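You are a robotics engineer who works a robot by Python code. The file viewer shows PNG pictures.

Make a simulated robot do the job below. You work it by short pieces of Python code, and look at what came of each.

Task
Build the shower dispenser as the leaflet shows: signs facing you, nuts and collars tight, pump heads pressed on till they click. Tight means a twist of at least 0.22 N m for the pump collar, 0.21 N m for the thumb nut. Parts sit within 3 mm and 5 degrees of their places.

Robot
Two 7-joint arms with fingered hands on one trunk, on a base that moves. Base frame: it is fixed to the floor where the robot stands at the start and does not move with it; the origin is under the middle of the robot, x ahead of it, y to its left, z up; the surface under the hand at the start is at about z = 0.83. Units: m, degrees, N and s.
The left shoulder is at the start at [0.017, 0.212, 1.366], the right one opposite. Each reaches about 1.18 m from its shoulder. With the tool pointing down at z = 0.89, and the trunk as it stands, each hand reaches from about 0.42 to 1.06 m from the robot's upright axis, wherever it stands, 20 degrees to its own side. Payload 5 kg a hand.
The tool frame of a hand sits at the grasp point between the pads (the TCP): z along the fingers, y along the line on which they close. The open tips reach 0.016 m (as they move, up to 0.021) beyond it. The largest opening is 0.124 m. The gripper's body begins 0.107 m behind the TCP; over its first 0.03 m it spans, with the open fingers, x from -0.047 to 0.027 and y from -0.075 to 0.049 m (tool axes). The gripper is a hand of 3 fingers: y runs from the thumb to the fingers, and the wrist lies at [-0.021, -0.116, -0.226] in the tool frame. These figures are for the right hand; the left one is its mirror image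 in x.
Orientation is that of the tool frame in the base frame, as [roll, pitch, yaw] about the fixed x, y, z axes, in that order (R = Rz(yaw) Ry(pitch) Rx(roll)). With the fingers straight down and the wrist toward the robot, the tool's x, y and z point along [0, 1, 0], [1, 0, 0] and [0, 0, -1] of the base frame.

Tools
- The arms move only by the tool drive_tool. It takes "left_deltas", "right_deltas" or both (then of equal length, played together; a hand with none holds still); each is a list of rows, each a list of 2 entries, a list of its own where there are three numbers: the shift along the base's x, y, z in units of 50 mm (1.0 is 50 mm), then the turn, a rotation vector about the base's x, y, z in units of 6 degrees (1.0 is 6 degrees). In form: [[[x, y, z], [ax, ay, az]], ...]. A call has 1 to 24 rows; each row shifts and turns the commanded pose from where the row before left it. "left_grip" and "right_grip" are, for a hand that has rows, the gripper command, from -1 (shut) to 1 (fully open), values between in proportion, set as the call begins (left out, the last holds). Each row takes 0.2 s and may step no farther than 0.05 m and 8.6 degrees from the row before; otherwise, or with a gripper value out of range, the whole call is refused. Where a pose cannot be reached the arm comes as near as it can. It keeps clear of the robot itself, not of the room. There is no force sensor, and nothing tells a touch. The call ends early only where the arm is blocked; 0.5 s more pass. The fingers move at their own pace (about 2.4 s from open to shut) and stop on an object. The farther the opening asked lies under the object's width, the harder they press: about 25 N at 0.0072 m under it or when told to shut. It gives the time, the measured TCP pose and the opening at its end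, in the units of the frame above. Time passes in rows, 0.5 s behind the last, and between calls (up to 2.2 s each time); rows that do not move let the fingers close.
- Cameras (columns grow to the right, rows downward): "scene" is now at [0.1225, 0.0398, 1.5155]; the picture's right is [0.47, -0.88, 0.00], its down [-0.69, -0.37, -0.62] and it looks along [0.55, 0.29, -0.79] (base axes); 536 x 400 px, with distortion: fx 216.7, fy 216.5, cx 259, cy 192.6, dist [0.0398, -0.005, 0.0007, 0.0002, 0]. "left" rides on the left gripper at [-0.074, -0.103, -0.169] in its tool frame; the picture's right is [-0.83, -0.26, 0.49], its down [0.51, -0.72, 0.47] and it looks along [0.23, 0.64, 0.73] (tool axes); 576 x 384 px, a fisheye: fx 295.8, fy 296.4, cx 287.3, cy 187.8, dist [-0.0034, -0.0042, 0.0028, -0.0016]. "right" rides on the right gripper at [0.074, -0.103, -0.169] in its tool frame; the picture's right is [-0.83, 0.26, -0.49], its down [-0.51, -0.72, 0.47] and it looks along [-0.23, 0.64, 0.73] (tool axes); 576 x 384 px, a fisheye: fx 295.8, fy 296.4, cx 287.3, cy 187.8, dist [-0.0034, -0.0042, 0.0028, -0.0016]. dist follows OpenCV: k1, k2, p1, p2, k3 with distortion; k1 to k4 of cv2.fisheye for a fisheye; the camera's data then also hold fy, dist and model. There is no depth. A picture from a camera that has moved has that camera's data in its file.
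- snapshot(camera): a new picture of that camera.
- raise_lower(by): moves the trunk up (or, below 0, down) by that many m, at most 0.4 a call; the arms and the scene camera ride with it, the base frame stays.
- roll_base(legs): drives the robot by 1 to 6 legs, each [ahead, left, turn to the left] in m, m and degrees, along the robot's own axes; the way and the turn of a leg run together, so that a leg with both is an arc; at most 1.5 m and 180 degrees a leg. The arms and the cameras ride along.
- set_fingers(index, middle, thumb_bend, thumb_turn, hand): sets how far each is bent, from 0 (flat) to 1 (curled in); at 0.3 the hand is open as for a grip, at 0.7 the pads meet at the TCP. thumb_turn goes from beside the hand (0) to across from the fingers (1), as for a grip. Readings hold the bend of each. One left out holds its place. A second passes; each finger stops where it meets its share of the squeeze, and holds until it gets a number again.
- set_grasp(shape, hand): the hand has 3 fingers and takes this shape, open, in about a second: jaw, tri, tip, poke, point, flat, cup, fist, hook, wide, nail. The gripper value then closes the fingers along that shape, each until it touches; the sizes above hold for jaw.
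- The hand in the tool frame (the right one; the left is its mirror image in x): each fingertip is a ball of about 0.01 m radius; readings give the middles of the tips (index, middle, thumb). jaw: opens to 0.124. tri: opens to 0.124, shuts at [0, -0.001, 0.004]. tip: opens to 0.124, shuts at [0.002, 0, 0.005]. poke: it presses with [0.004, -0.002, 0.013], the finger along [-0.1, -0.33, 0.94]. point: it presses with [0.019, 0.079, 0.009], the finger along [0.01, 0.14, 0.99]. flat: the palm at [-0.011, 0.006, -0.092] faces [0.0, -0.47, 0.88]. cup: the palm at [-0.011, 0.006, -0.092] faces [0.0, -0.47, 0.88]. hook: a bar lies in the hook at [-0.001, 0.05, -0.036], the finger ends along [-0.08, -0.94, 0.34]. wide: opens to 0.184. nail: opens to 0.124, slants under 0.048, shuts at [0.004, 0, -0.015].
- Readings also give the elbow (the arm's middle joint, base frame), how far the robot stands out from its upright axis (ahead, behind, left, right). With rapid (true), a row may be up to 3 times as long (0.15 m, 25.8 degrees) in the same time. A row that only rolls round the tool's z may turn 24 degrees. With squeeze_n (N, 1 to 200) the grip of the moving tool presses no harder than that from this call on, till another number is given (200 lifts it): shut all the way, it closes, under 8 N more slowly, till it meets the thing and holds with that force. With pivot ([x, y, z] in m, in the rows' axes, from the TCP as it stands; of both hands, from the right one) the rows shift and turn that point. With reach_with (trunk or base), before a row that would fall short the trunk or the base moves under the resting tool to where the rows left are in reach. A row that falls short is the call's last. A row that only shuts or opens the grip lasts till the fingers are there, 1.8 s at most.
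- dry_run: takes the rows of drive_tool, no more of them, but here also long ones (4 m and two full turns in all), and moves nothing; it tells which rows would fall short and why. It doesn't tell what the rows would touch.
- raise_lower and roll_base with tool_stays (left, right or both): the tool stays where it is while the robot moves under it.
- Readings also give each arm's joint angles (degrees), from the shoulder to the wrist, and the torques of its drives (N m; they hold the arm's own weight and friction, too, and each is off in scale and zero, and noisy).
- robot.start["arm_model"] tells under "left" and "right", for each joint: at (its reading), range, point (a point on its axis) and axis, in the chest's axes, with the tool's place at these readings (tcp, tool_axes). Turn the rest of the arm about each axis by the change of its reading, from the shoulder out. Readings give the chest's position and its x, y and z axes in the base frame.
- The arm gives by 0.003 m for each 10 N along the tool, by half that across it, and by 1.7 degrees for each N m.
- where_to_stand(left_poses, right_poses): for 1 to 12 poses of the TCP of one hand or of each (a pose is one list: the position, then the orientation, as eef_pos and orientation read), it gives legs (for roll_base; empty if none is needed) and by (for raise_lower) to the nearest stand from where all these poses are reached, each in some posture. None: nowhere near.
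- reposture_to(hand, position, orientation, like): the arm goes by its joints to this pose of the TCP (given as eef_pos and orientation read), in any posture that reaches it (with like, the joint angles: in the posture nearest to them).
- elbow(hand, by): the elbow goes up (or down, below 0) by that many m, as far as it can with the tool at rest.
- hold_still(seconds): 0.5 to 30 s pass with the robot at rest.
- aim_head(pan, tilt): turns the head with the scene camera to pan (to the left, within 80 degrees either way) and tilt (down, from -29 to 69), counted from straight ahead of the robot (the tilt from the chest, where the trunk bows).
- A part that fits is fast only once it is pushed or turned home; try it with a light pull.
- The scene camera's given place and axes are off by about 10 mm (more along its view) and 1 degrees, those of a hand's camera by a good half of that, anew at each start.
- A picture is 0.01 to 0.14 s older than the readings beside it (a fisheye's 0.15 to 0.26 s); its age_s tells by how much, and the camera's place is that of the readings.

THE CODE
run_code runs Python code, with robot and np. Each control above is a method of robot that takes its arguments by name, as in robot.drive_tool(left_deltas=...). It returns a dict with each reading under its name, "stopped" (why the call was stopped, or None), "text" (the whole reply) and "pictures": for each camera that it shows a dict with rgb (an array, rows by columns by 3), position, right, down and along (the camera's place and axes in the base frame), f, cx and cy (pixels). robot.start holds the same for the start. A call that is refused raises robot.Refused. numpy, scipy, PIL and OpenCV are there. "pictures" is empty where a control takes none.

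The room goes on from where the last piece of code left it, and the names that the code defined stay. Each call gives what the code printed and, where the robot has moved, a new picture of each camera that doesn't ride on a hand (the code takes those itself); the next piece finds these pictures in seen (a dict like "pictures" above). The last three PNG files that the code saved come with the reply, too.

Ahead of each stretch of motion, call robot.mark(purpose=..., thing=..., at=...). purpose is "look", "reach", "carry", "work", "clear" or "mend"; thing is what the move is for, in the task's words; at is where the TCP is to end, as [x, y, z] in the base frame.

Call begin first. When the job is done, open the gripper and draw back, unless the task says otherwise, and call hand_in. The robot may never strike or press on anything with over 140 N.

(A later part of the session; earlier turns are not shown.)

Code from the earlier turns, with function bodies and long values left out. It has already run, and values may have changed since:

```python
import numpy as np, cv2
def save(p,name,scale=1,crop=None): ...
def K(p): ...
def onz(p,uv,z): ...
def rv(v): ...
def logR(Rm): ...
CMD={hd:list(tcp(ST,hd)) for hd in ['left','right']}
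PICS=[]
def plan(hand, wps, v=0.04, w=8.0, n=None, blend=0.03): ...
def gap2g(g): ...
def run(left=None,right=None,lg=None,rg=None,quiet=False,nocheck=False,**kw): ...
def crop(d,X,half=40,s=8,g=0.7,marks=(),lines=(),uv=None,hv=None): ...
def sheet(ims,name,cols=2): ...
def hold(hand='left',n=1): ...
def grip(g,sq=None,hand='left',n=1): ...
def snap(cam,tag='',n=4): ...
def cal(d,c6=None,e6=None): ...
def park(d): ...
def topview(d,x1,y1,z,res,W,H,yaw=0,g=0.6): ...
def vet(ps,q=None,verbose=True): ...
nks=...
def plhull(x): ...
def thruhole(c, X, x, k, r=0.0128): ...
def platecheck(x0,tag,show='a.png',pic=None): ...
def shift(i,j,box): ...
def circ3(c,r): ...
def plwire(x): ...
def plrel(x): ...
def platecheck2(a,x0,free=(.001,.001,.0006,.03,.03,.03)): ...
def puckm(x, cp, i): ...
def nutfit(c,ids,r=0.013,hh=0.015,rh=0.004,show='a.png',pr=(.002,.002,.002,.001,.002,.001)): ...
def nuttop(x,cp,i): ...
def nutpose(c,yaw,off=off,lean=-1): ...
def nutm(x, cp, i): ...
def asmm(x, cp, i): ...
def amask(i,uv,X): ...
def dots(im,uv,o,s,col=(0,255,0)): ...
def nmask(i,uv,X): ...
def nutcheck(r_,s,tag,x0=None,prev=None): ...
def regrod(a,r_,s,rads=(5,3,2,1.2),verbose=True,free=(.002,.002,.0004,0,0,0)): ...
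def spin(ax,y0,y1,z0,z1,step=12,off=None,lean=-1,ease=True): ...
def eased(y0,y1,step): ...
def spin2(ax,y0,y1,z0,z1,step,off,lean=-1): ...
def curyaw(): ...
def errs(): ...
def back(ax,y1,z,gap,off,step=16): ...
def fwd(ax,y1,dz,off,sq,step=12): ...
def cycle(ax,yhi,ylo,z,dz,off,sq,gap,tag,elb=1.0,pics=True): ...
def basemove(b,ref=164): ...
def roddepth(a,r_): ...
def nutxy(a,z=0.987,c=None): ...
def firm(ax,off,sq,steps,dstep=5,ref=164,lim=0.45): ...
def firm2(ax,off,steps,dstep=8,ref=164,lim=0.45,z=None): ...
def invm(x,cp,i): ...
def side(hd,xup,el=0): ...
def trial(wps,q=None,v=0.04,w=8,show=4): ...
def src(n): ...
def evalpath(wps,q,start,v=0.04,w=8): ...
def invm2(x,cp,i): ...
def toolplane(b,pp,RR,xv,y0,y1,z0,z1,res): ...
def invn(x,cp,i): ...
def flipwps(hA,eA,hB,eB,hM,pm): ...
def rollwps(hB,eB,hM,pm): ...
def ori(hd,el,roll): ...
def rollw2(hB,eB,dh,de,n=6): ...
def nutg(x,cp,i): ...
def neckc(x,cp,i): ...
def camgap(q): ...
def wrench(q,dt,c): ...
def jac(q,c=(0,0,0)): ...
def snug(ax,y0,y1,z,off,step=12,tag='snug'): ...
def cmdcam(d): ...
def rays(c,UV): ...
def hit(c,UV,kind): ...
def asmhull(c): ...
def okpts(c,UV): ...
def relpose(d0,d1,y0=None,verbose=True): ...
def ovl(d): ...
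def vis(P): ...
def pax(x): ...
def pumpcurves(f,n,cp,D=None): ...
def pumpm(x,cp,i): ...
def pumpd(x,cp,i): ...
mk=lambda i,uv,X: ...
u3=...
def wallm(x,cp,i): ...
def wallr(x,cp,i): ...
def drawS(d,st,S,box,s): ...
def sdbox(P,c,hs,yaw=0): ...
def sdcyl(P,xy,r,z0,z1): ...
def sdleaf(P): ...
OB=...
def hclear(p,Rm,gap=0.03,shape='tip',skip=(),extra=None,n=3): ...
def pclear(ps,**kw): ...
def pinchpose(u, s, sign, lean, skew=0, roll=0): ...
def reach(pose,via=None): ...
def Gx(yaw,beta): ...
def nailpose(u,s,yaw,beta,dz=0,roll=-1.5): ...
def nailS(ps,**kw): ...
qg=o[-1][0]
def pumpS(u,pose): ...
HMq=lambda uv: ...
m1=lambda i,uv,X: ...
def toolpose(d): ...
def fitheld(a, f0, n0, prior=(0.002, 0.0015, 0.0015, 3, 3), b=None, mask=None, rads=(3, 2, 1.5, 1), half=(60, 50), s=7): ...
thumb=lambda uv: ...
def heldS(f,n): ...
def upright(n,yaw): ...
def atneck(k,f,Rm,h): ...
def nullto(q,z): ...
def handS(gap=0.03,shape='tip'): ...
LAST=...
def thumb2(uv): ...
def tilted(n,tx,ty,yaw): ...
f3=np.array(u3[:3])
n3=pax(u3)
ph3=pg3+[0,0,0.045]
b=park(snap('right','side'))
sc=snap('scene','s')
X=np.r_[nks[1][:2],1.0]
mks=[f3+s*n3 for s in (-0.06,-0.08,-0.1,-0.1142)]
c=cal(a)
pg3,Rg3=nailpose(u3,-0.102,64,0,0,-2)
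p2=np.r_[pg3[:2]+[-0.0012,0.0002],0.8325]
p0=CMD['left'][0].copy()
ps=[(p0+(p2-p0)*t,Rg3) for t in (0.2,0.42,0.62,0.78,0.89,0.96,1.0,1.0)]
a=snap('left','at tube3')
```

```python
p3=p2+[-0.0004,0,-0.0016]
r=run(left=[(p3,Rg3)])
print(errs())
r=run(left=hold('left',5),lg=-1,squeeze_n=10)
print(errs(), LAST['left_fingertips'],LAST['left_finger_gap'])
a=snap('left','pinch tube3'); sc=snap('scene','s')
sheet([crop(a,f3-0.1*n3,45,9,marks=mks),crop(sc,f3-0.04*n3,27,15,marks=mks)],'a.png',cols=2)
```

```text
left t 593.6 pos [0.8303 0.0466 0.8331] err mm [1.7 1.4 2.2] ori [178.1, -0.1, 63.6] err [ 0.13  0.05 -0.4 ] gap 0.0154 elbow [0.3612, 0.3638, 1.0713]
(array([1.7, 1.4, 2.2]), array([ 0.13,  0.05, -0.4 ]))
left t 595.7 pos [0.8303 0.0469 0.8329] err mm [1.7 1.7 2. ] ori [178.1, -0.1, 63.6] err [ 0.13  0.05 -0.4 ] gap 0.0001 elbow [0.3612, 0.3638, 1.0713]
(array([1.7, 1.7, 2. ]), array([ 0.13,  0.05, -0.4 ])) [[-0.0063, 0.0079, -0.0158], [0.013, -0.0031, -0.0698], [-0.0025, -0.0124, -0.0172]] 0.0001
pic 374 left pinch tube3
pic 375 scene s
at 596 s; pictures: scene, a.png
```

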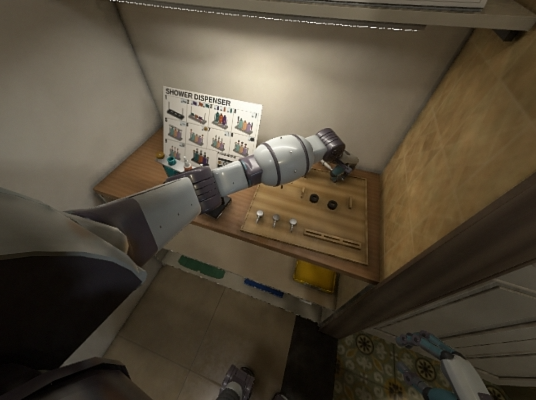

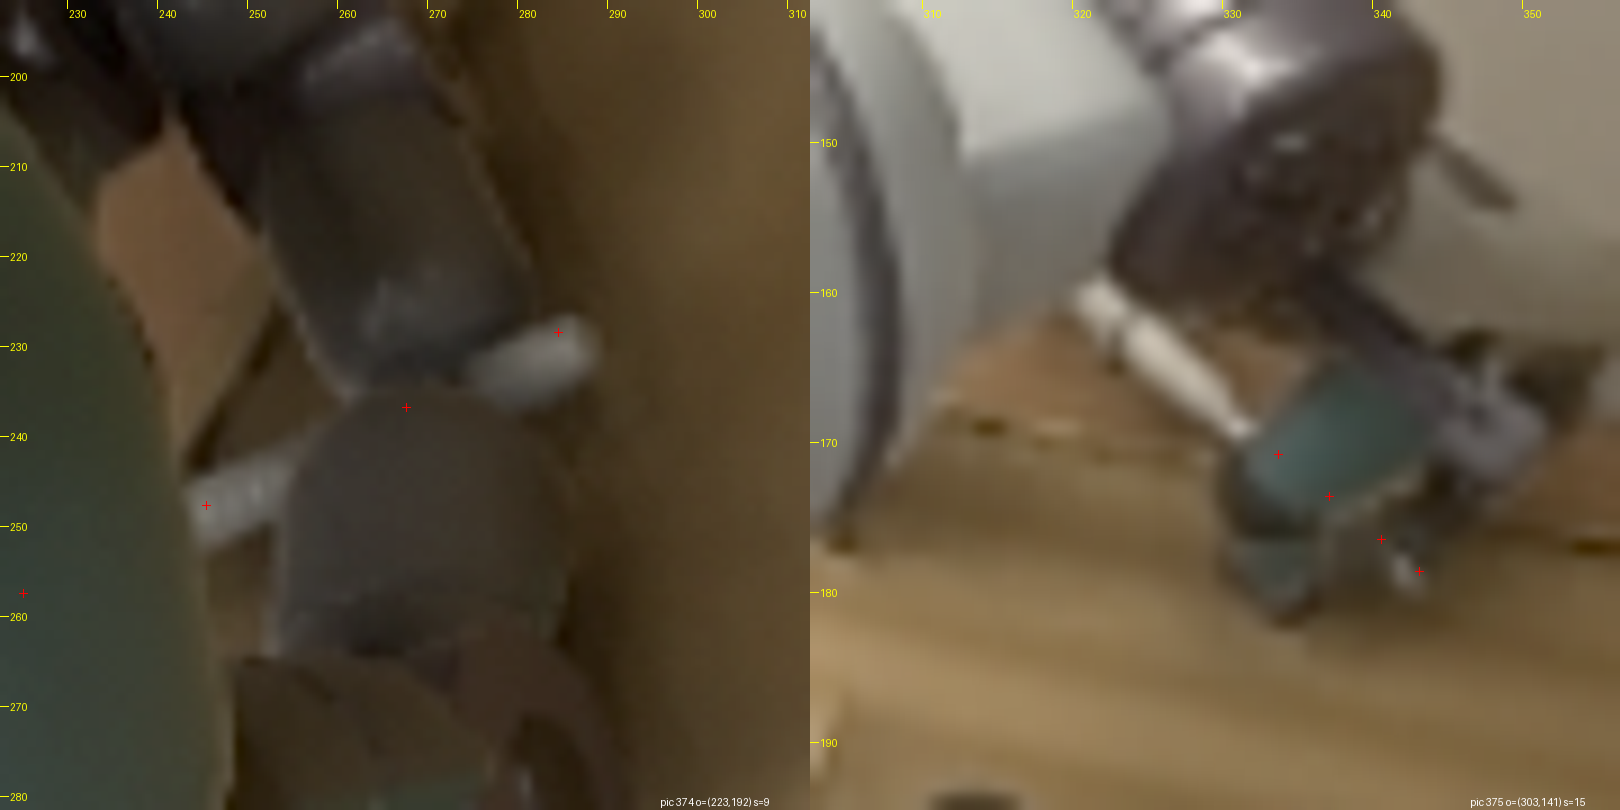

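```python
robot.mark(purpose='carry',thing='pump',at=[0.60,0.06,0.84])
p0=CMD['left'][0].copy()
ps=[(p0+np.array(d),Rg3) for d in [(0,0,0.004),(-0.001,0,0.010),(-0.002,0,0.017),(-0.004,-0.001,0.024),(-0.006,-0.002,0.030),(-0.006,-0.002,0.030)]]
r=run(left=ps)
print(LAST['left_fingertips'],LAST['left_finger_gap'])
a=snap('left','lift tube3'); sc=snap('scene','s'); b=park(snap('right','side'))
mk2=[m+np.array([-0.006,-0.002,0.030]) for m in [f3,f3-0.04*n3]+mks]
sheet([crop(a,mk2[4],45,9,marks=mk2),crop(sc,f3-0.04*n3,27,15,marks=mk2),crop(b,f3-0.04*n3,27,15,marks=mk2)],'a.png',cols=2)
```

```text
left t 597.0 pos [0.8237 0.0425 0.8648] err mm [ 1.1 -0.7  3.9] ori [177.9, -0.1, 63.6] err [ 0.05 -0.13 -0.4 ] gap 0.0001 elbow [0.3638, 0.3729, 1.0747]
[[-0.0076, 0.0078, -0.0139], [0.013, -0.0031, -0.0698], [-0.0025, -0.0124, -0.0172]] 0.0001
pic 376 left lift tube3
pic 377 scene s
pic 378 right side
at 597 s; pictures: scene, a.png
```

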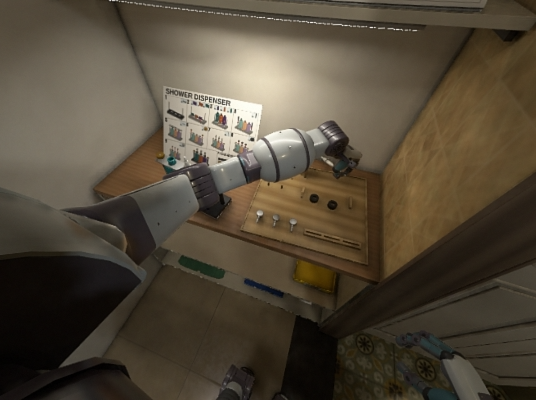

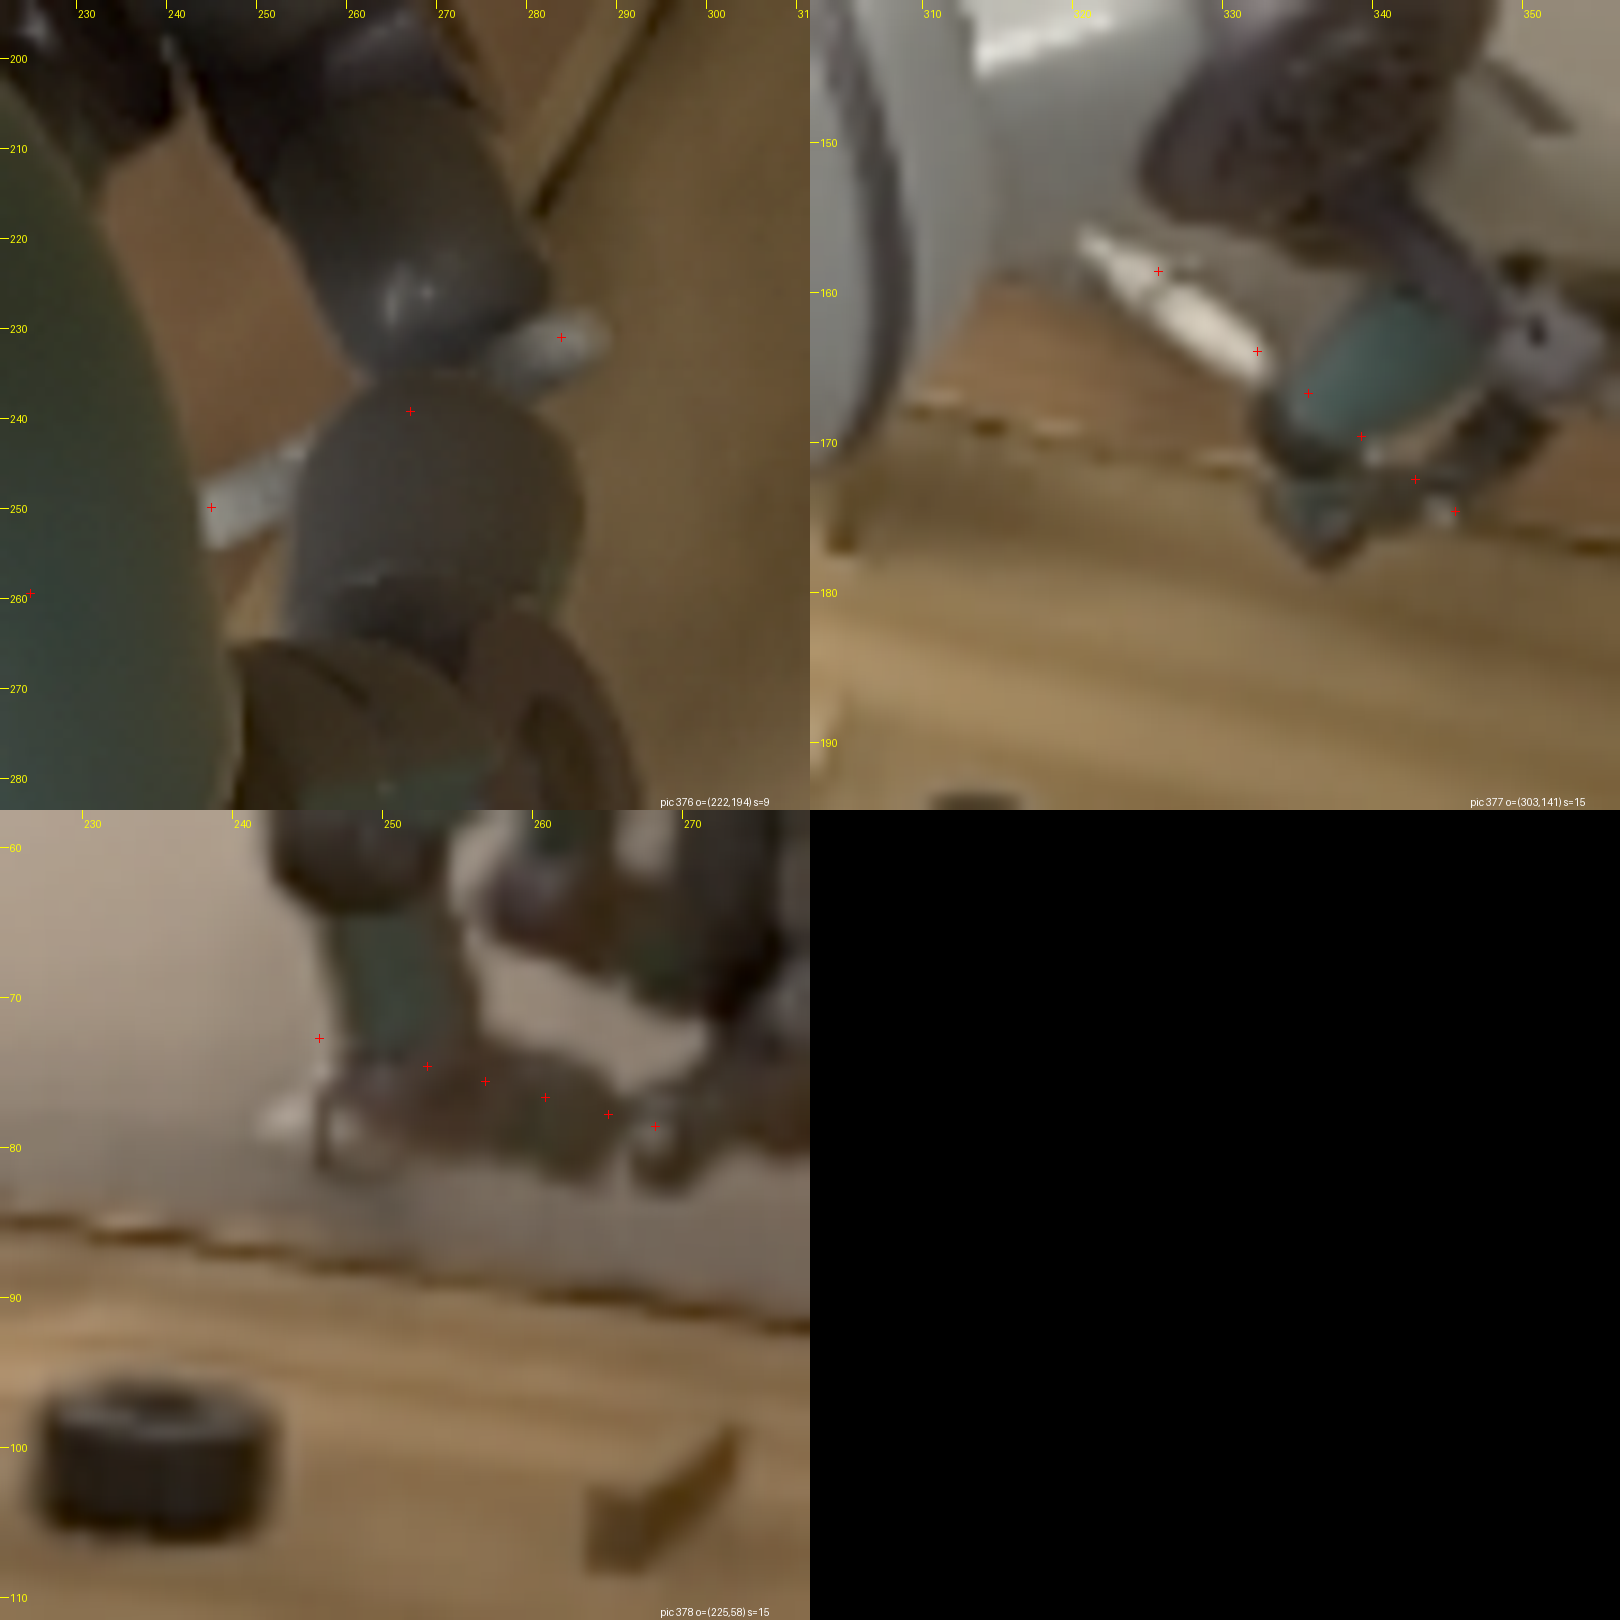

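```python
print(pinchpose(np.array([0.60,0.19,0.8498,95,4.7]),0.011,-1,38))
best=[]
for hd in (75,85,95,105):
  for x in np.arange(0.58,0.66,0.01):
    for y in np.arange(0.12,0.27,0.02):
        u=np.array([x,y,0.8498,hd,4.7]); n=pax(u)
        p,Rm=pinchpose(u,0.011,-1,38)
        c1=hclear(p,Rm,0.03,'tip',skip=('table',))[0]
        pl,Rl=nailpose(u,-0.102,hd+5,0,0.006,-2)
        c2=hclear(pl,Rl,0.02,'nail',skip=('table',))[0]
        P=np.array([u[:3]+s*n for s in np.linspace(-0.117,0.037,20)])
        c3=min((float((f(P)).min())-0.012,k) for k,f in OB.items() if k!='table')
        best.append((round(min(c1[0],c2[0],c3[0]),4),hd,round(x,3),round(y,3),c1,c2,c3))
for b_ in sorted(best,reverse=True)[:10]: print(b_)
```

```text
(array([0.5997, 0.2047, 0.8535]), array([[-0.0687,  0.9962,  0.0537],
       [ 0.785 ,  0.0872, -0.6133],
       [-0.6157,  0.    , -0.788 ]]))
(0.0142, 75, np.float64(0.63), np.float64(0.18), (0.0213, 'nutR', 13), (0.0142, 'col2', 1), (0.031069881819131794, 'col2'))
(0.0112, 75, np.float64(0.62), np.float64(0.18), (0.0125, 'nutR', 13), (0.0112, 'holder', 6), (0.040622710254271555, 'col2'))
(0.0106, 75, np.float64(0.63), np.float64(0.24), (0.0192, 'pumpR', 13), (0.0106, 'col2', 2), (0.045621466945479444, 'head3'))
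(0.0096, 95, np.float64(0.6), np.float64(0.16), (0.0096, 'nutR', 13), (0.0109, 'col3', 1), (0.037310572736692416, 'col2'))
(0.009, 95, np.float64(0.59), np.float64(0.16), (0.0111, 'nutR', 13), (0.009, 'holder', 6), (0.0378676102657199, 'head3'))
(0.0088, 75, np.float64(0.64), np.float64(0.18), (0.0292, 'rack', 9), (0.0088, 'col2', 1), (0.02132961079465932, 'col2'))
(0.0085, 85, np.float64(0.65), np.float64(0.24), (0.0104, 'pumpR', 13), (0.0085, 'col2', 1), (0.00895750085198586, 'col2'))
(0.0081, 75, np.float64(0.63), np.float64(0.16), (0.0256, 'plate', 13), (0.0081, 'col3', 1), (0.025780907928958003, 'col2'))
(0.0078, 75, np.float64(0.62), np.float64(0.16), (0.0184, 'plate', 13), (0.0078, 'holder', 6), (0.035472200613476, 'col2'))
(0.0073, 75, np.float64(0.62), np.float64(0.26), (0.0073, 'leaf', 9), (0.014, 'head2', 6), (0.03731621876292153, 'head3'))
at 597 s; pictures: none, as the robot has not moved
```

```python
im=topview(PICS[362],0.90,0.36,0.84,0.0006,800,800); im.save('a.png')
best=[]
def intray(P):
    # tray inner: back edge through (0.8505,0.0494), heading 101.6
    e=np.array([np.cos(np.radians(11.6)),np.sin(np.radians(11.6))]); g=np.array([-e[1],e[0]])
    d=P[:,:2]-[0.8505,0.0494]; uu=d@e; vv=d@g
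    return min((-uu).min(),(uu+0.36).min(),(vv+0.098).min(),(0.33-vv).min())
for hd in range(45,170,10):
  for x in np.arange(0.56,0.82,0.02):
    for y in np.arange(-0.04,0.30,0.02):
        u=np.array([x,y,0.8498,hd,4.7]); n=pax(u)
        P=np.array([u[:3]+s*n for s in np.linspace(-0.117,0.037,12)])
        if intray(P)<0.012: continue
        c3=min((float((f(P)).min())-0.012,k) for k,f in OB.items() if k!='table')
        if c3[0]<0.012: continue
        p,Rm=pinchpose(u,0.011,-1,35)
        c1=hclear(p,Rm,0.03,'tip',skip=('table',))[0]
        pl,Rl=nailpose(u,-0.102,hd+5,0,0.006,-2)
        c2=hclear(pl,Rl,0.02,'nail',skip=('table',))[0]
        best.append((round(min(c1[0],c2[0],c3[0]),4),hd,round(float(x),3),round(float(y),3),c1,c2,(round(c3[0],3),c3[1])))
for b_ in sorted(best,reverse=True)[:20]: print(b_)
```

```text
(0.0258, 135, 0.6, 0.26, (0.0258, 'head1', 6), (0.0302, 'rack', 2), (0.048, 'col2'))
(0.0229, 145, 0.6, 0.26, (0.0275, 'head1', 7), (0.0229, 'rack', 2), (0.046, 'head1'))
(0.0226, 155, 0.6, 0.24, (0.0269, 'head2', 6), (0.0226, 'rack', 2), (0.036, 'head1'))
(0.0222, 165, 0.6, 0.22, (0.0236, 'head2', 6), (0.0222, 'col2', 6), (0.035, 'head2'))
(0.0221, 125, 0.7, 0.16, (0.0221, 'rack', 2), (0.0227, 'col3', 6), (0.03, 'col2'))
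(0.0218, 135, 0.7, 0.16, (0.0218, 'col2', 5), (0.0303, 'rack', 20), (0.034, 'col2'))
(0.0197, 145, 0.72, 0.16, (0.0197, 'col2', 6), (0.021, 'rack', 20), (0.028, 'rack'))
(0.0197, 135, 0.68, 0.16, (0.0244, 'col2', 5), (0.0236, 'col3', 6), (0.02, 'col2'))
(0.0184, 165, 0.6, 0.24, (0.0273, 'head1', 17), (0.0184, 'col1', 2), (0.033, 'head1'))
(0.0184, 125, 0.7, 0.18, (0.0184, 'rack', 2), (0.0223, 'rack', 20), (0.04, 'rack'))
(0.0183, 145, 0.6, 0.28, (0.0194, 'bottles', 9), (0.0183, 'col1', 2), (0.05, 'rack'))
(0.0181, 155, 0.6, 0.26, (0.0292, 'head1', 7), (0.0181, 'col1', 2), (0.04, 'rack'))
(0.0174, 145, 0.7, 0.16, (0.0176, 'col2', 5), (0.0174, 'rack', 20), (0.036, 'col2'))
(0.0173, 125, 0.68, 0.18, (0.0381, 'rack', 2), (0.0173, 'col3', 6), (0.025, 'col2'))
(0.0159, 145, 0.58, 0.24, (0.0159, 'head2', 6), (0.0227, 'col2', 6), (0.02, 'head1'))
(0.0151, 145, 0.68, 0.16, (0.0195, 'col2', 5), (0.0151, 'rack', 20), (0.025, 'col2'))
(0.0151, 105, 0.6, 0.08, (0.0164, 'col2', 1), (0.0151, 'col3', 1), (0.033, 'col3'))
(0.0147, 125, 0.6, 0.26, (0.0147, 'nutR', 12), (0.0375, 'col2', 6), (0.034, 'col2'))
(0.0146, 165, 0.58, 0.26, (0.0169, 'head1', 17), (0.0146, 'col1', 2), (0.018, 'head1'))
(0.0142, 135, 0.6, 0.24, (0.0277, 'head1', 7), (0.0142, 'col2', 6), (0.028, 'col2'))
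at 597 s; pictures: a.png
```

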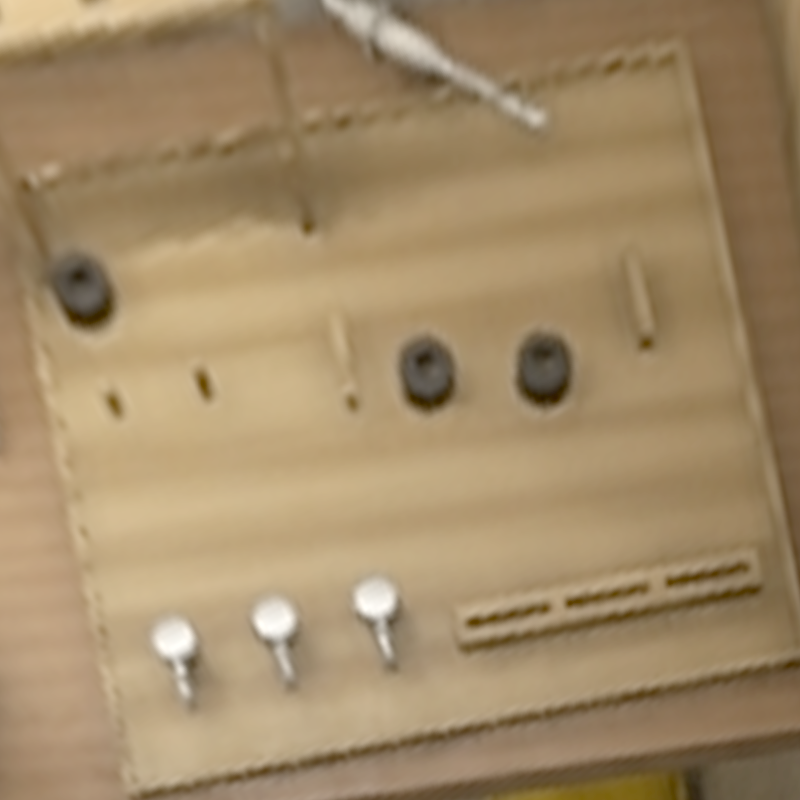

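```python
OB['restL']=lambda P: sdbox(P,(0.683,0.155,0.843),(0.028,0.004,0.006),11.6)
OB['pegs']=lambda P: np.minimum(sdcyl(P,(0.655,0.292),0.003,0.838,0.853),sdcyl(P,(0.666,0.238),0.003,0.838,0.853))
nh=np.array([np.cos(np.radians(9))*np.cos(np.radians(5)),np.sin(np.radians(5)),np.sin(np.radians(9))]); nh/=np.linalg.norm(nh)
ch=np.array([-0.005,-0.002,-0.0135]); fh=ch+0.101*nh
RL=Gx(109,-9)@rv([-2,0,0])
pl=np.array([0.6235,-0.008,0.8515])-RL@ch
print(pl,RL@nh,pl+RL@fh)
p0,R0=CMD['left']
wps=[(p0+[-0.03,-0.018,0.022],Gx(64,-8)@rv([-2,0,0])),(np.array([0.72,-0.005,0.89]),Gx(74,-9)@rv([-2,0,0])),(pl+[0.008,0,0.045],rv([0,0,-4])@RL),(pl+[0,0,0.012],RL)]
ps=plan('left',wps,v=0.025,w=5)
print(len(ps)); trial(wps,show=3)
print(pclear(ps,gap=0.002,shape='nail',extra=heldS(fh,nh),skip=('table',)))
print(hclear(pl,RL,0.018,'nail',n=5))
print(vet(ps))
```

```text
[ 0.6235 -0.0005  0.839 ] [-0.2367  0.9716  0.0025] [0.5996 0.0901 0.8518]
15
0 [0.809 0.035 0.871] [ 57.  23. -54.  81.  34. -59.  19.] elb [0.36 0.37 1.07] err 0.0 marg 46.0 [0.05 0.2  0.43 0.11]
3 [ 0.712 -0.004  0.889] [ 51.  22. -57.  98.  14. -79.  40.] elb [0.33 0.36 1.04] err 0.0 marg 36.0 [0.07 0.21 0.44 0.09]
6 [ 0.645 -0.001  0.885] [ 46.  18. -56. 104.   1. -99.  59.] elb [0.3  0.33 1.  ] err 0.0 marg 16.0 [0.1  0.24 0.46 0.07]
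8 [ 0.624 -0.001  0.851] [  43.   16.  -57.  102.   -4. -102.   67.] elb [0.28 0.32 0.98] err 0.0 marg 13.0 [0.13 0.28 0.47 0.07]
[(0.0075, 'right', 14, 14), (0.0145, 'col3', 1, 14), (0.0155, 'back', 27, 0), (0.032, 'col2', 25, 9)]
[(0.0062, 'col3', 1), (0.0075, 'right', 14), (0.0124, 'table', 0), (0.0246, 'holder', 6), (0.0255, 'rest', 2)]
rows 15 clear asm/shelf/wall/table [0.042 0.191 0.427 0.067] err 0.0 margin [109.  39.  90.  40. 127.  13. 105.] end [  43.   16.  -57.  102.   -4. -102.   67.] [0.28 0.32 0.98]
True
at 597 s; pictures: none, as the robot has not moved
```

```python
RL=Gx(109,-2)@rv([-2,0,0])
fl=np.array([0.596,0.10,0.8505])
pl=fl-RL@fh
print(pl,RL@nh,pl+RL@ch)
p0,R0=CMD['left']
wps=[(p0+[-0.03,-0.018,0.026],Gx(64,-6)@rv([-2,0,0])),(np.array([0.72,-0.002,0.897]),Gx(74,-6)@rv([-2,0,0])),(pl+[0.008,0,0.04],rv([0,0,-4])@RL),(pl+[0,0,0.010],RL)]
ps=plan('left',wps,v=0.025,w=5)
print(pclear(ps,gap=0.002,shape='nail',extra=heldS(fh,nh),skip=('table',)))
print(hclear(pl,RL,0.018,'nail',n=5))
ok=vet(ps)
robot.mark(purpose='carry',thing='pump',at=pl.round(4).tolist())
if ok: r=run(left=ps+[ps[-1]])
a=snap('left','over strip'); sc=snap('scene','s'); b=park(snap('right','side'))
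pp,RR=CMD['left']; mk2=[pp+[0,0,0.002]+RR@(fh+s*nh) for s in (0.037,0,-0.04,-0.117)]
sheet([crop(a,mk2[3],45,9,marks=mk2),crop(sc,mk2[2],40,10,marks=mk2),crop(b,mk2[2],40,10,marks=mk2)],'a.png',cols=2)
```

```text
[0.6202 0.0085 0.8493] [-0.2343  0.9649 -0.1189] [0.6197 0.0025 0.8625]
[(0.0154, 'back', 27, 0), (0.0155, 'col3', 1, 14), (0.0283, 'col2', 25, 10), (0.0372, 'right', 14, 14)]
[(0.0036, 'col3', 1), (0.0235, 'table', 0), (0.0264, 'holder', 6), (0.0372, 'right', 14), (0.0397, 'rest', 1)]
rows 15 clear asm/shelf/wall/table [0.042 0.185 0.423 0.073] err 0.0 margin [106.  42.  92.  36. 126.  17. 103.] end [ 40.  19. -54. 107.  -2. -98.  69.] [0.26 0.34 0.98]
left t 600.3 pos [0.6225 0.0087 0.8623] err mm [2.3 0.2 3. ] ori [177.7, -2.2, 108.6] err [ 0.29 -0.22 -0.41] gap 0.0001 elbow [0.2671, 0.3447, 0.9775]
pic 379 left over strip
pic 380 scene s
pic 381 right side
at 600 s; pictures: scene, a.png
```

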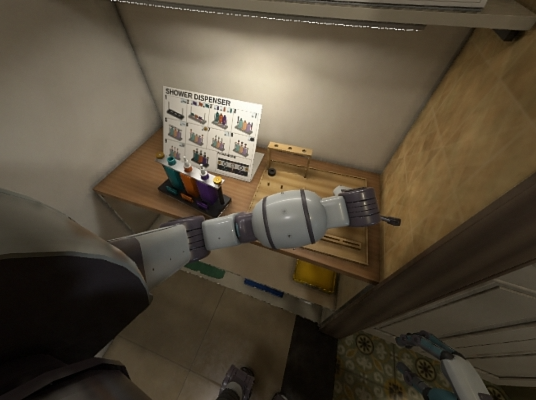

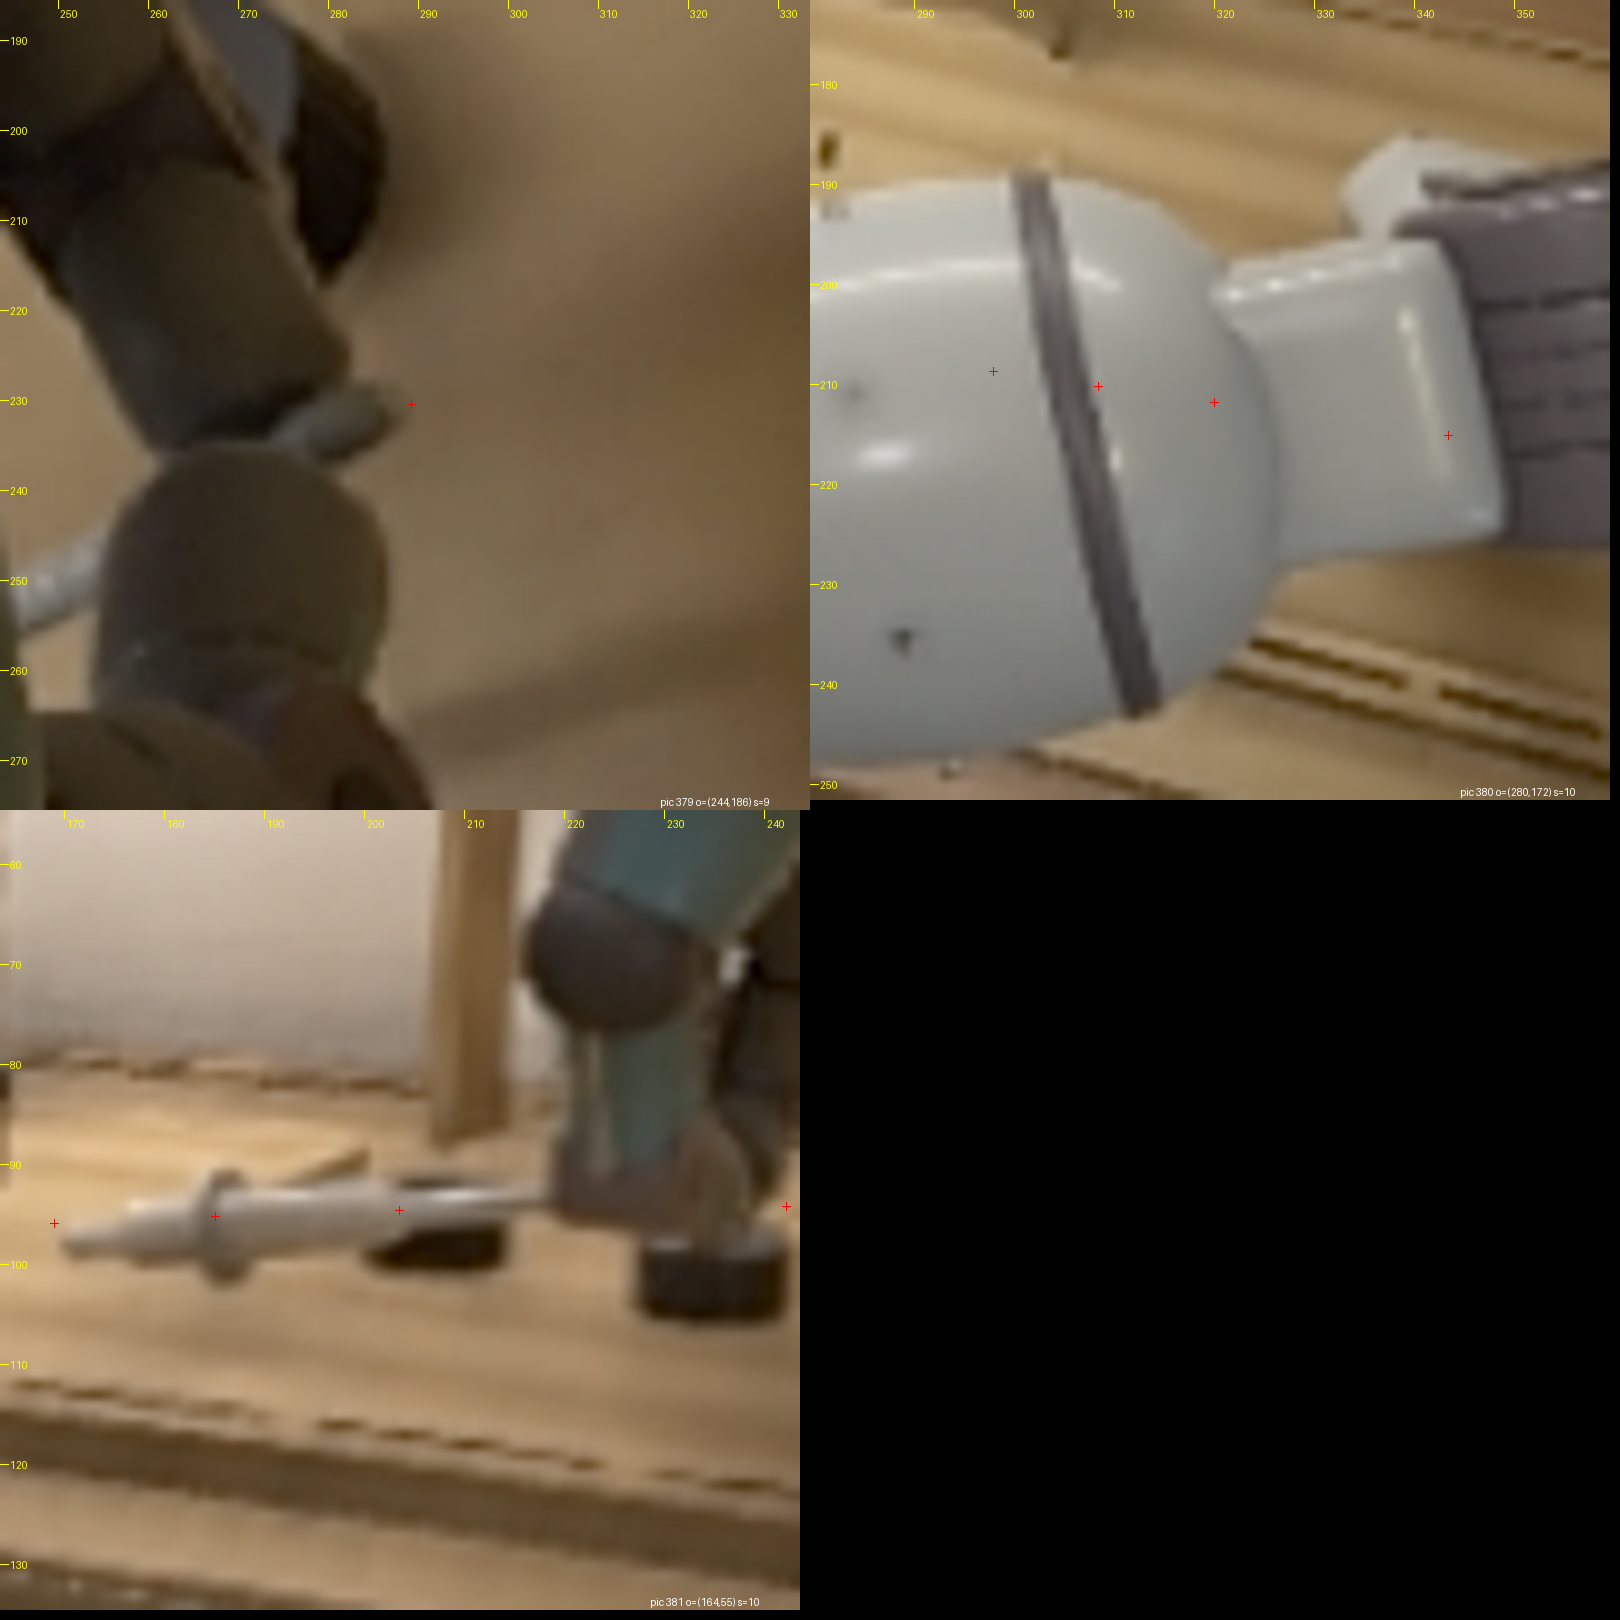

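```python
p0,R0=CMD['left']
pe=pl+[-0.005,0,-0.002]
ps=[(p0+(pe-p0)*t,RL) for t in (0.45,0.8,1.0)]
r=run(left=ps)
robot.mark(purpose='clear',thing='pump',at=(pe+[0,0,0.05]).round(4).tolist())
grip(0.014,n=2)
b=park(snap('right','side')); a=snap('left','laid')
sheet([crop(a,mk2[3],60,7),crop(b,mk2[2],50,8)],'a.png',cols=2)
```

```text
left t 601.2 pos [0.6171 0.0099 0.8485] err mm [1.9 1.4 1.2] ori [177.8, -2.3, 108.5] err [ 0.35 -0.09 -0.51] gap 0.0001 elbow [0.2593, 0.35, 0.9765]
left t 602.8 pos [0.6172 0.0098 0.8488] err mm [2.  1.3 1.5] ori [177.8, -2.2, 108.5] err [ 0.25 -0.12 -0.51] gap 0.014 elbow [0.2593, 0.35, 0.9765]
tips [[-0.0046, 0.0172, -0.0142], [0.0127, -0.0044, -0.0569], [-0.0023, -0.0182, -0.0163]] bend [0.73, 0.93, 0.5, 1.0]
pic 382 right side
pic 383 left laid
at 603 s; pictures: scene, a.png
```

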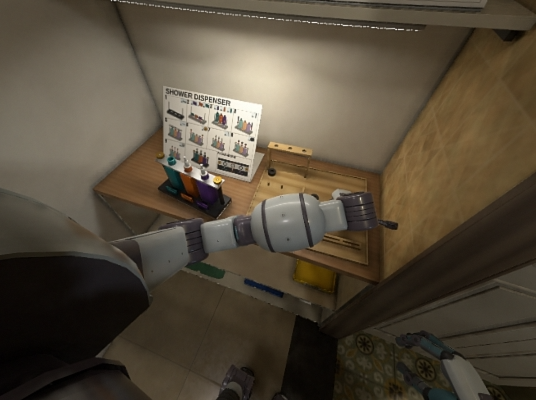

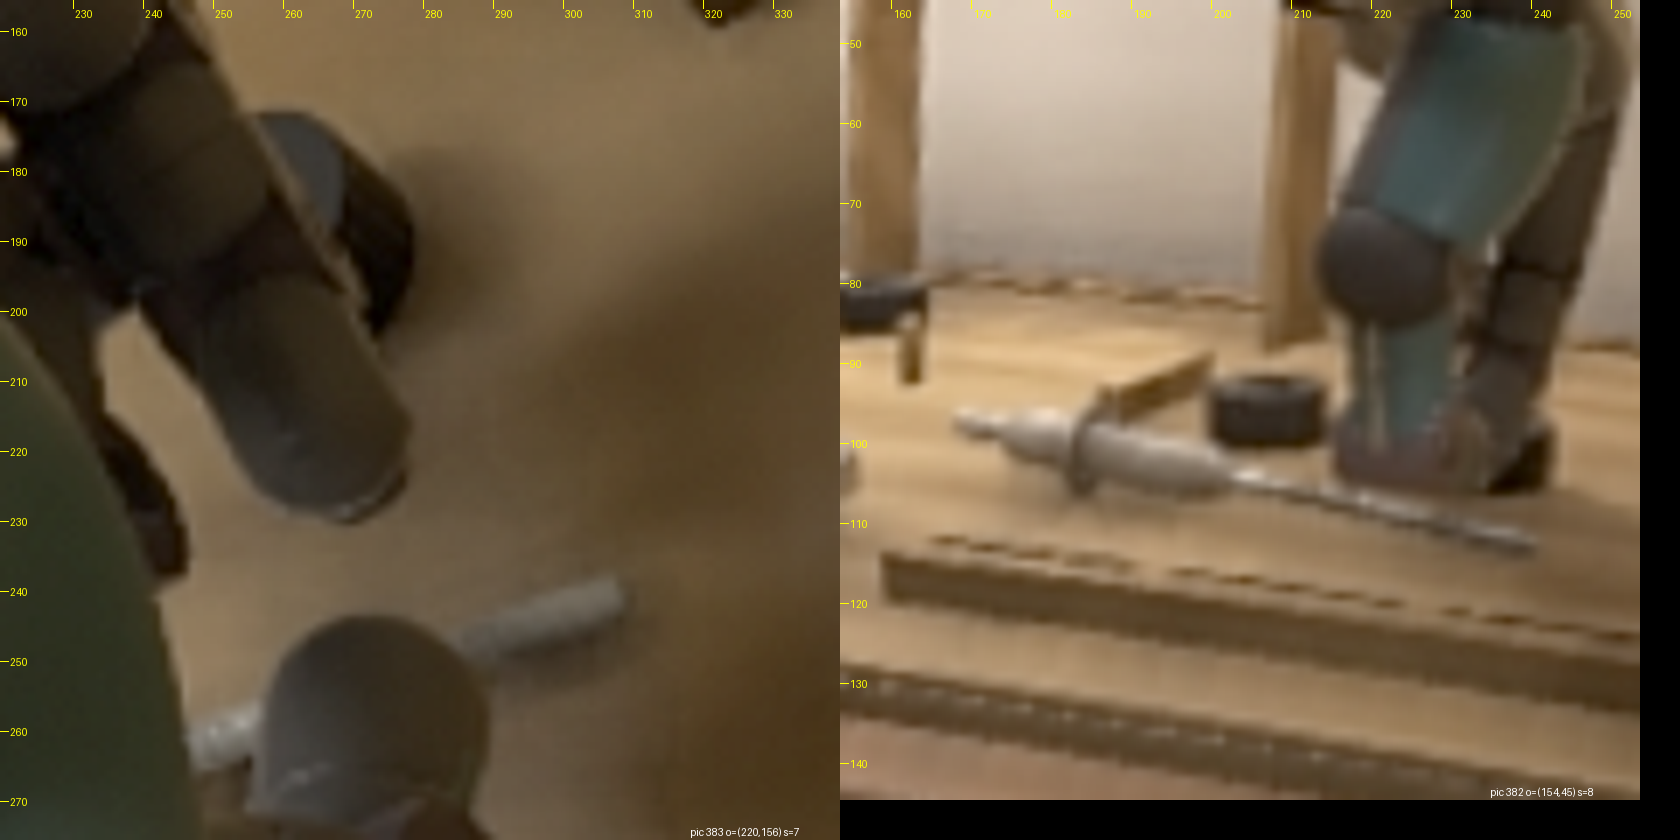

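```python
fB=onz(cal(b),(183.4,101),0.8498); tB=onz(cal(b),(240.3,113),0.8403); tA=onz(cal(a),(308,240),0.8403); tA2=onz(cal(a),(248,262),0.8445)
print(fB,tB,tA,tA2)
hd=np.degrees(np.arctan2(*(tA2-tA)[[1,0]])); print(hd)
u4=np.r_[tA[:2]+0.1165*np.array([np.cos(np.radians(hd)),np.sin(np.radians(hd))]),0.8498,hd,4.7]; print(u4)
for lean in (25,30,35,40):
    p,Rm=pinchpose(u4,0.011,-1,lean)
    n=Rm.T@pax(u4); f=Rm.T@(u4[:3]-p)
    H=handS(0.010,'tip'); HS=heldS(f,n)
    dm=min(np.linalg.norm(H[i,:3]-HS[j,:3])-H[i,3]-HS[j,3] for i in range(16,len(H)) for j in range(len(HS)))
    print(lean,p.round(4),hclear(p,Rm,0.03,'tip'),'mid',round(dm,4),'n',n.round(3),'f',f.round(4))
    for hdg in (0,-10,-20):
        Rb=side(hdg,True,np.degrees(np.arcsin(-n[2])))
        pb,_=atneck(0,f,Rb,0.002)
        print('    ',hdg,(Rb@n).round(3),pb.round(4),hclear(pb,Rb,0.026,'tip'))
```

```text
[0.5971 0.1052 0.8498] [ 0.6233 -0.0118  0.8403] [ 0.6201 -0.0133  0.8403] [0.6098 0.0377 0.8445]
101.51395891301678
[  0.5969   0.1009   0.8498 101.514    4.7   ]
25 [0.5951 0.1147 0.8543] [(0.0101, 'table', 0), (0.0105, 'head3', 6), (0.022, 'col2', 1)] mid 0.0203 n [ 0.869  0.    -0.495] f [-0.0108 -0.001   0.01  ]
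     0 [ 0. -0.  1.] [0.4779 0.5881 1.005 ] [(0.0071, 'neck0', 0), (0.0127, 'nutL', 5), (0.0214, 'pumpM', 1)]
     -10 [-0. -0.  1.] [0.4778 0.5887 1.005 ] [(0.0071, 'neck0', 0), (0.0132, 'nutL', 5), (0.0219, 'plate', 0)]
     -20 [ 0. -0.  1.] [0.4777 0.5893 1.005 ] [(0.0071, 'neck0', 0), (0.0146, 'nutL', 5), (0.0219, 'plate', 0)]
30 [0.595 0.115 0.854] [(0.0088, 'head3', 6), (0.01, 'table', 5), (0.0227, 'col2', 1)] mid 0.0184 n [ 0.822  0.    -0.569] f [-0.0102 -0.001   0.0108]
     0 [ 0. -0.  1.] [0.4782 0.5881 1.0052] [(0.0071, 'neck0', 0), (0.0127, 'nutL', 5), (0.0211, 'pumpM', 1)]
     -10 [ 0. -0.  1.] [0.4781 0.5887 1.0052] [(0.0071, 'neck0', 0), (0.0132, 'nutL', 5), (0.0219, 'plate', 0)]
     -20 [ 0. -0.  1.] [0.478  0.5892 1.0052] [(0.0071, 'neck0', 0), (0.0146, 'nutL', 5), (0.0219, 'plate', 0)]
35 [0.595  0.1153 0.8537] [(0.0072, 'head3', 6), (0.0099, 'table', 5), (0.0235, 'col2', 1)] mid 0.0165 n [ 0.769  0.    -0.639] f [-0.0097 -0.001   0.0115]
     0 [ 0. -0.  1.] [0.4785 0.5881 1.0055] [(0.0071, 'neck0', 0), (0.0127, 'nutL', 5), (0.0208, 'pumpM', 1)]
     -10 [ 0. -0.  1.] [0.4784 0.5886 1.0055] [(0.0071, 'neck0', 0), (0.0132, 'nutL', 5), (0.0219, 'plate', 0)]
     -20 [-0. -0.  1.] [0.4783 0.5891 1.0055] [(0.0071, 'neck0', 0), (0.0146, 'nutL', 5), (0.0219, 'plate', 0)]
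40 [0.5949 0.1156 0.8534] [(0.0057, 'head3', 6), (0.0098, 'table', 5), (0.0242, 'col2', 1)] mid 0.0148 n [ 0.711  0.    -0.703] f [-0.009  -0.001   0.0122]
     0 [ 0. -0.  1.] [0.4788 0.5881 1.0057] [(0.0071, 'neck0', 0), (0.0127, 'nutL', 5), (0.0205, 'pumpM', 1)]
     -10 [ 0. -0.  1.] [0.4787 0.5886 1.0057] [(0.0071, 'neck0', 0), (0.0132, 'nutL', 5), (0.0219, 'plate', 0)]
     -20 [ 0. -0.  1.] [0.4786 0.589  1.0057] [(0.0071, 'neck0', 0), (0.0146, 'nutL', 5), (0.0219, 'plate', 0)]
at 603 s; pictures: none, as the robot has not moved
```

```python
pg4,Rg4=pinchpose(u4,0.011,-1,28)
n4=Rg4.T@pax(u4); f4=Rg4.T@(u4[:3]-pg4)
p0,R0=CMD['left']
pm=np.array([0.605,0.07,0.905]); Rm_=Gx(104,16)
ph4=pg4+[0,0,0.04]
w1=[(p0+[-0.002,0.003,0.025],R0),(pm,Rm_)]
w2=[(ph4,Rg4)]
print(pclear(plan('left',w1),gap=0.014,shape='nail'), hclear(pm,Rm_,0.124,'tip'))
e=evalpath(w1+w2+[(pg4,Rg4)],LAST['left_joint angles'],CMD['left']); print(e)
qg=e['q'] if 'q' in e else None
for hdg in (0,-10,-20,-30):
    Rb=side(hdg,True,np.degrees(np.arcsin(-n4[2])))
    pb,_=atneck(0,f4,Rb,0.13); pe,_=atneck(0,f4,Rb,0.002)
    def sl(t): return rv(t*logR(Rb@Rg4.T))@Rg4
    wps=[(pg4+[0,0.003,0.05],Rg4),(np.array([0.61,0.20,1.03]),sl(0.2)),(np.array([0.585,0.40,1.17]),sl(0.65)),(np.array([0.51,0.57,1.175]),sl(0.98)),(pb,Rb),(pe,Rb)]
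    print(hdg,np.linalg.norm(logR(Rb@Rg4.T)),evalpath(wps,qg,[pg4,Rg4]))
```

```text
[(0.0125, 'col3', 1, 0), (0.0279, 'holder', 6, 0), (0.0312, 'table', 0, 0), (0.0402, 'right', 14, 0)] [(0.0355, 'col2', 0), (0.0397, 'holder', 5), (0.0468, 'col3', 0)]
({'marg': np.float64(17.0), 'q6': np.float64(58.0), 'elb': (np.float64(0.98), np.float64(1.01)), 'err': np.float64(0.0), 'cl': array([0.08, 0.26, 0.26, 0.07]), 'trav': np.float64(139.0), 'n': 7}, array([[ 39.93  ,  20.0688, -53.9385, 108.2928,  -1.8327, -98.4393,  69.5521],
       [ 38.1493,  23.8161, -50.2729, 112.977 ,   2.36  , -94.7167,  69.4529],
       [ 34.9923,  28.7726, -45.4145, 117.0264,   8.2562, -87.354 ,  69.621 ],
       [ 31.1472,  33.8801, -40.5453, 119.5361,  14.4894, -78.2945,  69.7465],
       [ 26.0237,  39.0597, -36.0725, 120.0136,  20.2179, -66.6688,  69.7525],
       [ 23.0068,  40.4394, -35.1481, 117.8674,  21.2342, -59.6124,  69.3199],
       [ 22.2423,  40.0076, -35.5341, 116.3862,  20.321 , -57.8496,  69.1235]]))
Traceback (most recent call last):
  File "code300", line 10, in <module>
    qg=e['q'] if 'q' in e else None
                 ^^^^^^^^
ValueError: The truth value of an array with more than one element is ambiguous. Use a.any() or a.all()
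at 603 s; pictures: none, as the robot has not moved
```

```python
qg=e[1][-1]
for hdg in (10,0,-10,-20,-30):
    Rb=side(hdg,True,np.degrees(np.arcsin(-n4[2])))
    pb,_=atneck(0,f4,Rb,0.13); pe,_=atneck(0,f4,Rb,0.002)
    def sl(t): return rv(t*logR(Rb@Rg4.T))@Rg4
    wps=[(pg4+[0,0.003,0.05],Rg4),(np.array([0.61,0.20,1.03]),sl(0.2)),(np.array([0.585,0.40,1.17]),sl(0.65)),(np.array([0.51,0.57,1.175]),sl(0.98)),(pb,Rb),(pe,Rb)]
    ev=evalpath(wps,qg,[pg4,Rg4])
    print(hdg,np.linalg.norm(logR(Rb@Rg4.T)).round(),ev[0]); print(ev[1][::4].round())
```

```text
10 118.0 {'marg': np.float64(14.0), 'q6': np.float64(3.0), 'elb': (np.float64(1.01), np.float64(1.62)), 'err': np.float64(0.0), 'cl': array([0.08, 0.16, 0.07, 0.11]), 'trav': np.float64(475.0), 'n': 23}
[[ 23.  41. -35. 118.  21. -60.  69.]
 [ 32.  53. -33. 126.  33. -63.  56.]
 [ 35.  74. -31. 130.  45. -48.  31.]
 [ 31. 101. -32. 128.  62. -17.  -2.]
 [ 20. 124. -47. 120.  53.  27. -20.]
 [ 23. 115. -61. 115.  48.  32. -36.]]
0 125.0 {'marg': np.float64(0.0), 'q6': np.float64(11.0), 'elb': (np.float64(1.01), np.float64(1.45)), 'err': np.float64(0.0), 'cl': array([0.08, 0.15, 0.06, 0.11]), 'trav': np.float64(752.0), 'n': 23}
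[[  23.   41.  -35.  118.   21.  -60.   69.]
 [  32.   54.  -33.  126.   34.  -60.   54.]
 [  34.   76.  -31.  129.   48.  -40.   27.]
 [  31.  102.  -33.  125.   98.  -11.  -41.]
 [  81.  108.  -82.  116.  152.  -32. -133.]
 [  90.  109. -104.  109.  163.  -37. -164.]]
-10 131.0 {'marg': np.float64(0.0), 'q6': np.float64(15.0), 'elb': (np.float64(1.01), np.float64(1.42)), 'err': np.float64(0.005), 'cl': array([0.08, 0.14, 0.05, 0.11]), 'trav': np.float64(742.0), 'n': 24}
[[  23.   41.  -35.  118.   21.  -60.   69.]
 [  31.   55.  -33.  126.   34.  -58.   54.]
 [  33.   77.  -32.  128.   50.  -35.   25.]
 [  39.   97.  -39.  123.  117.  -15.  -60.]
 [  69.  105.  -72.  113.  160.  -37. -137.]
 [  83.  107.  -94.  105.  163.  -50. -165.]]
-20 138.0 {'marg': np.float64(0.0), 'q6': np.float64(16.0), 'elb': (np.float64(1.01), np.float64(1.42)), 'err': np.float64(0.011), 'cl': array([0.08, 0.12, 0.06, 0.11]), 'trav': np.float64(743.0), 'n': 25}
[[  23.   41.  -35.  118.   21.  -60.   69.]
 [  31.   55.  -33.  126.   34.  -55.   53.]
 [  33.   77.  -34.  126.   54.  -30.   22.]
 [  40.   94.  -41.  120.  133.  -18.  -75.]
 [  64.  102.  -67.  110.  163.  -43. -136.]
 [  74.  105.  -82.  100.  164.  -62. -166.]
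 [  92.   99. -109.   95.  164.  -59. -172.]]
-30 145.0 {'marg': np.float64(0.0), 'q6': np.float64(16.0), 'elb': (np.float64(1.01), np.float64(1.41)), 'err': np.float64(0.003), 'cl': array([0.08, 0.11, 0.06, 0.11]), 'trav': np.float64(856.0), 'n': 25}
[[  23.   41.  -35.  118.   21.  -60.   69.]
 [  30.   57.  -33.  126.   36.  -51.   51.]
 [  35.   79.  -37.  125.   62.  -23.   13.]
 [  38.   94.  -39.  117.  151.  -24.  -96.]
 [  66.   98.  -68.  105.  164.  -53. -139.]
 [  66.  101.  -74.   94.  163.  -73. -170.]
 [ 136.  101. -145.   89.  151.  -73. -172.]]
at 603 s; pictures: none, as the robot has not moved
```

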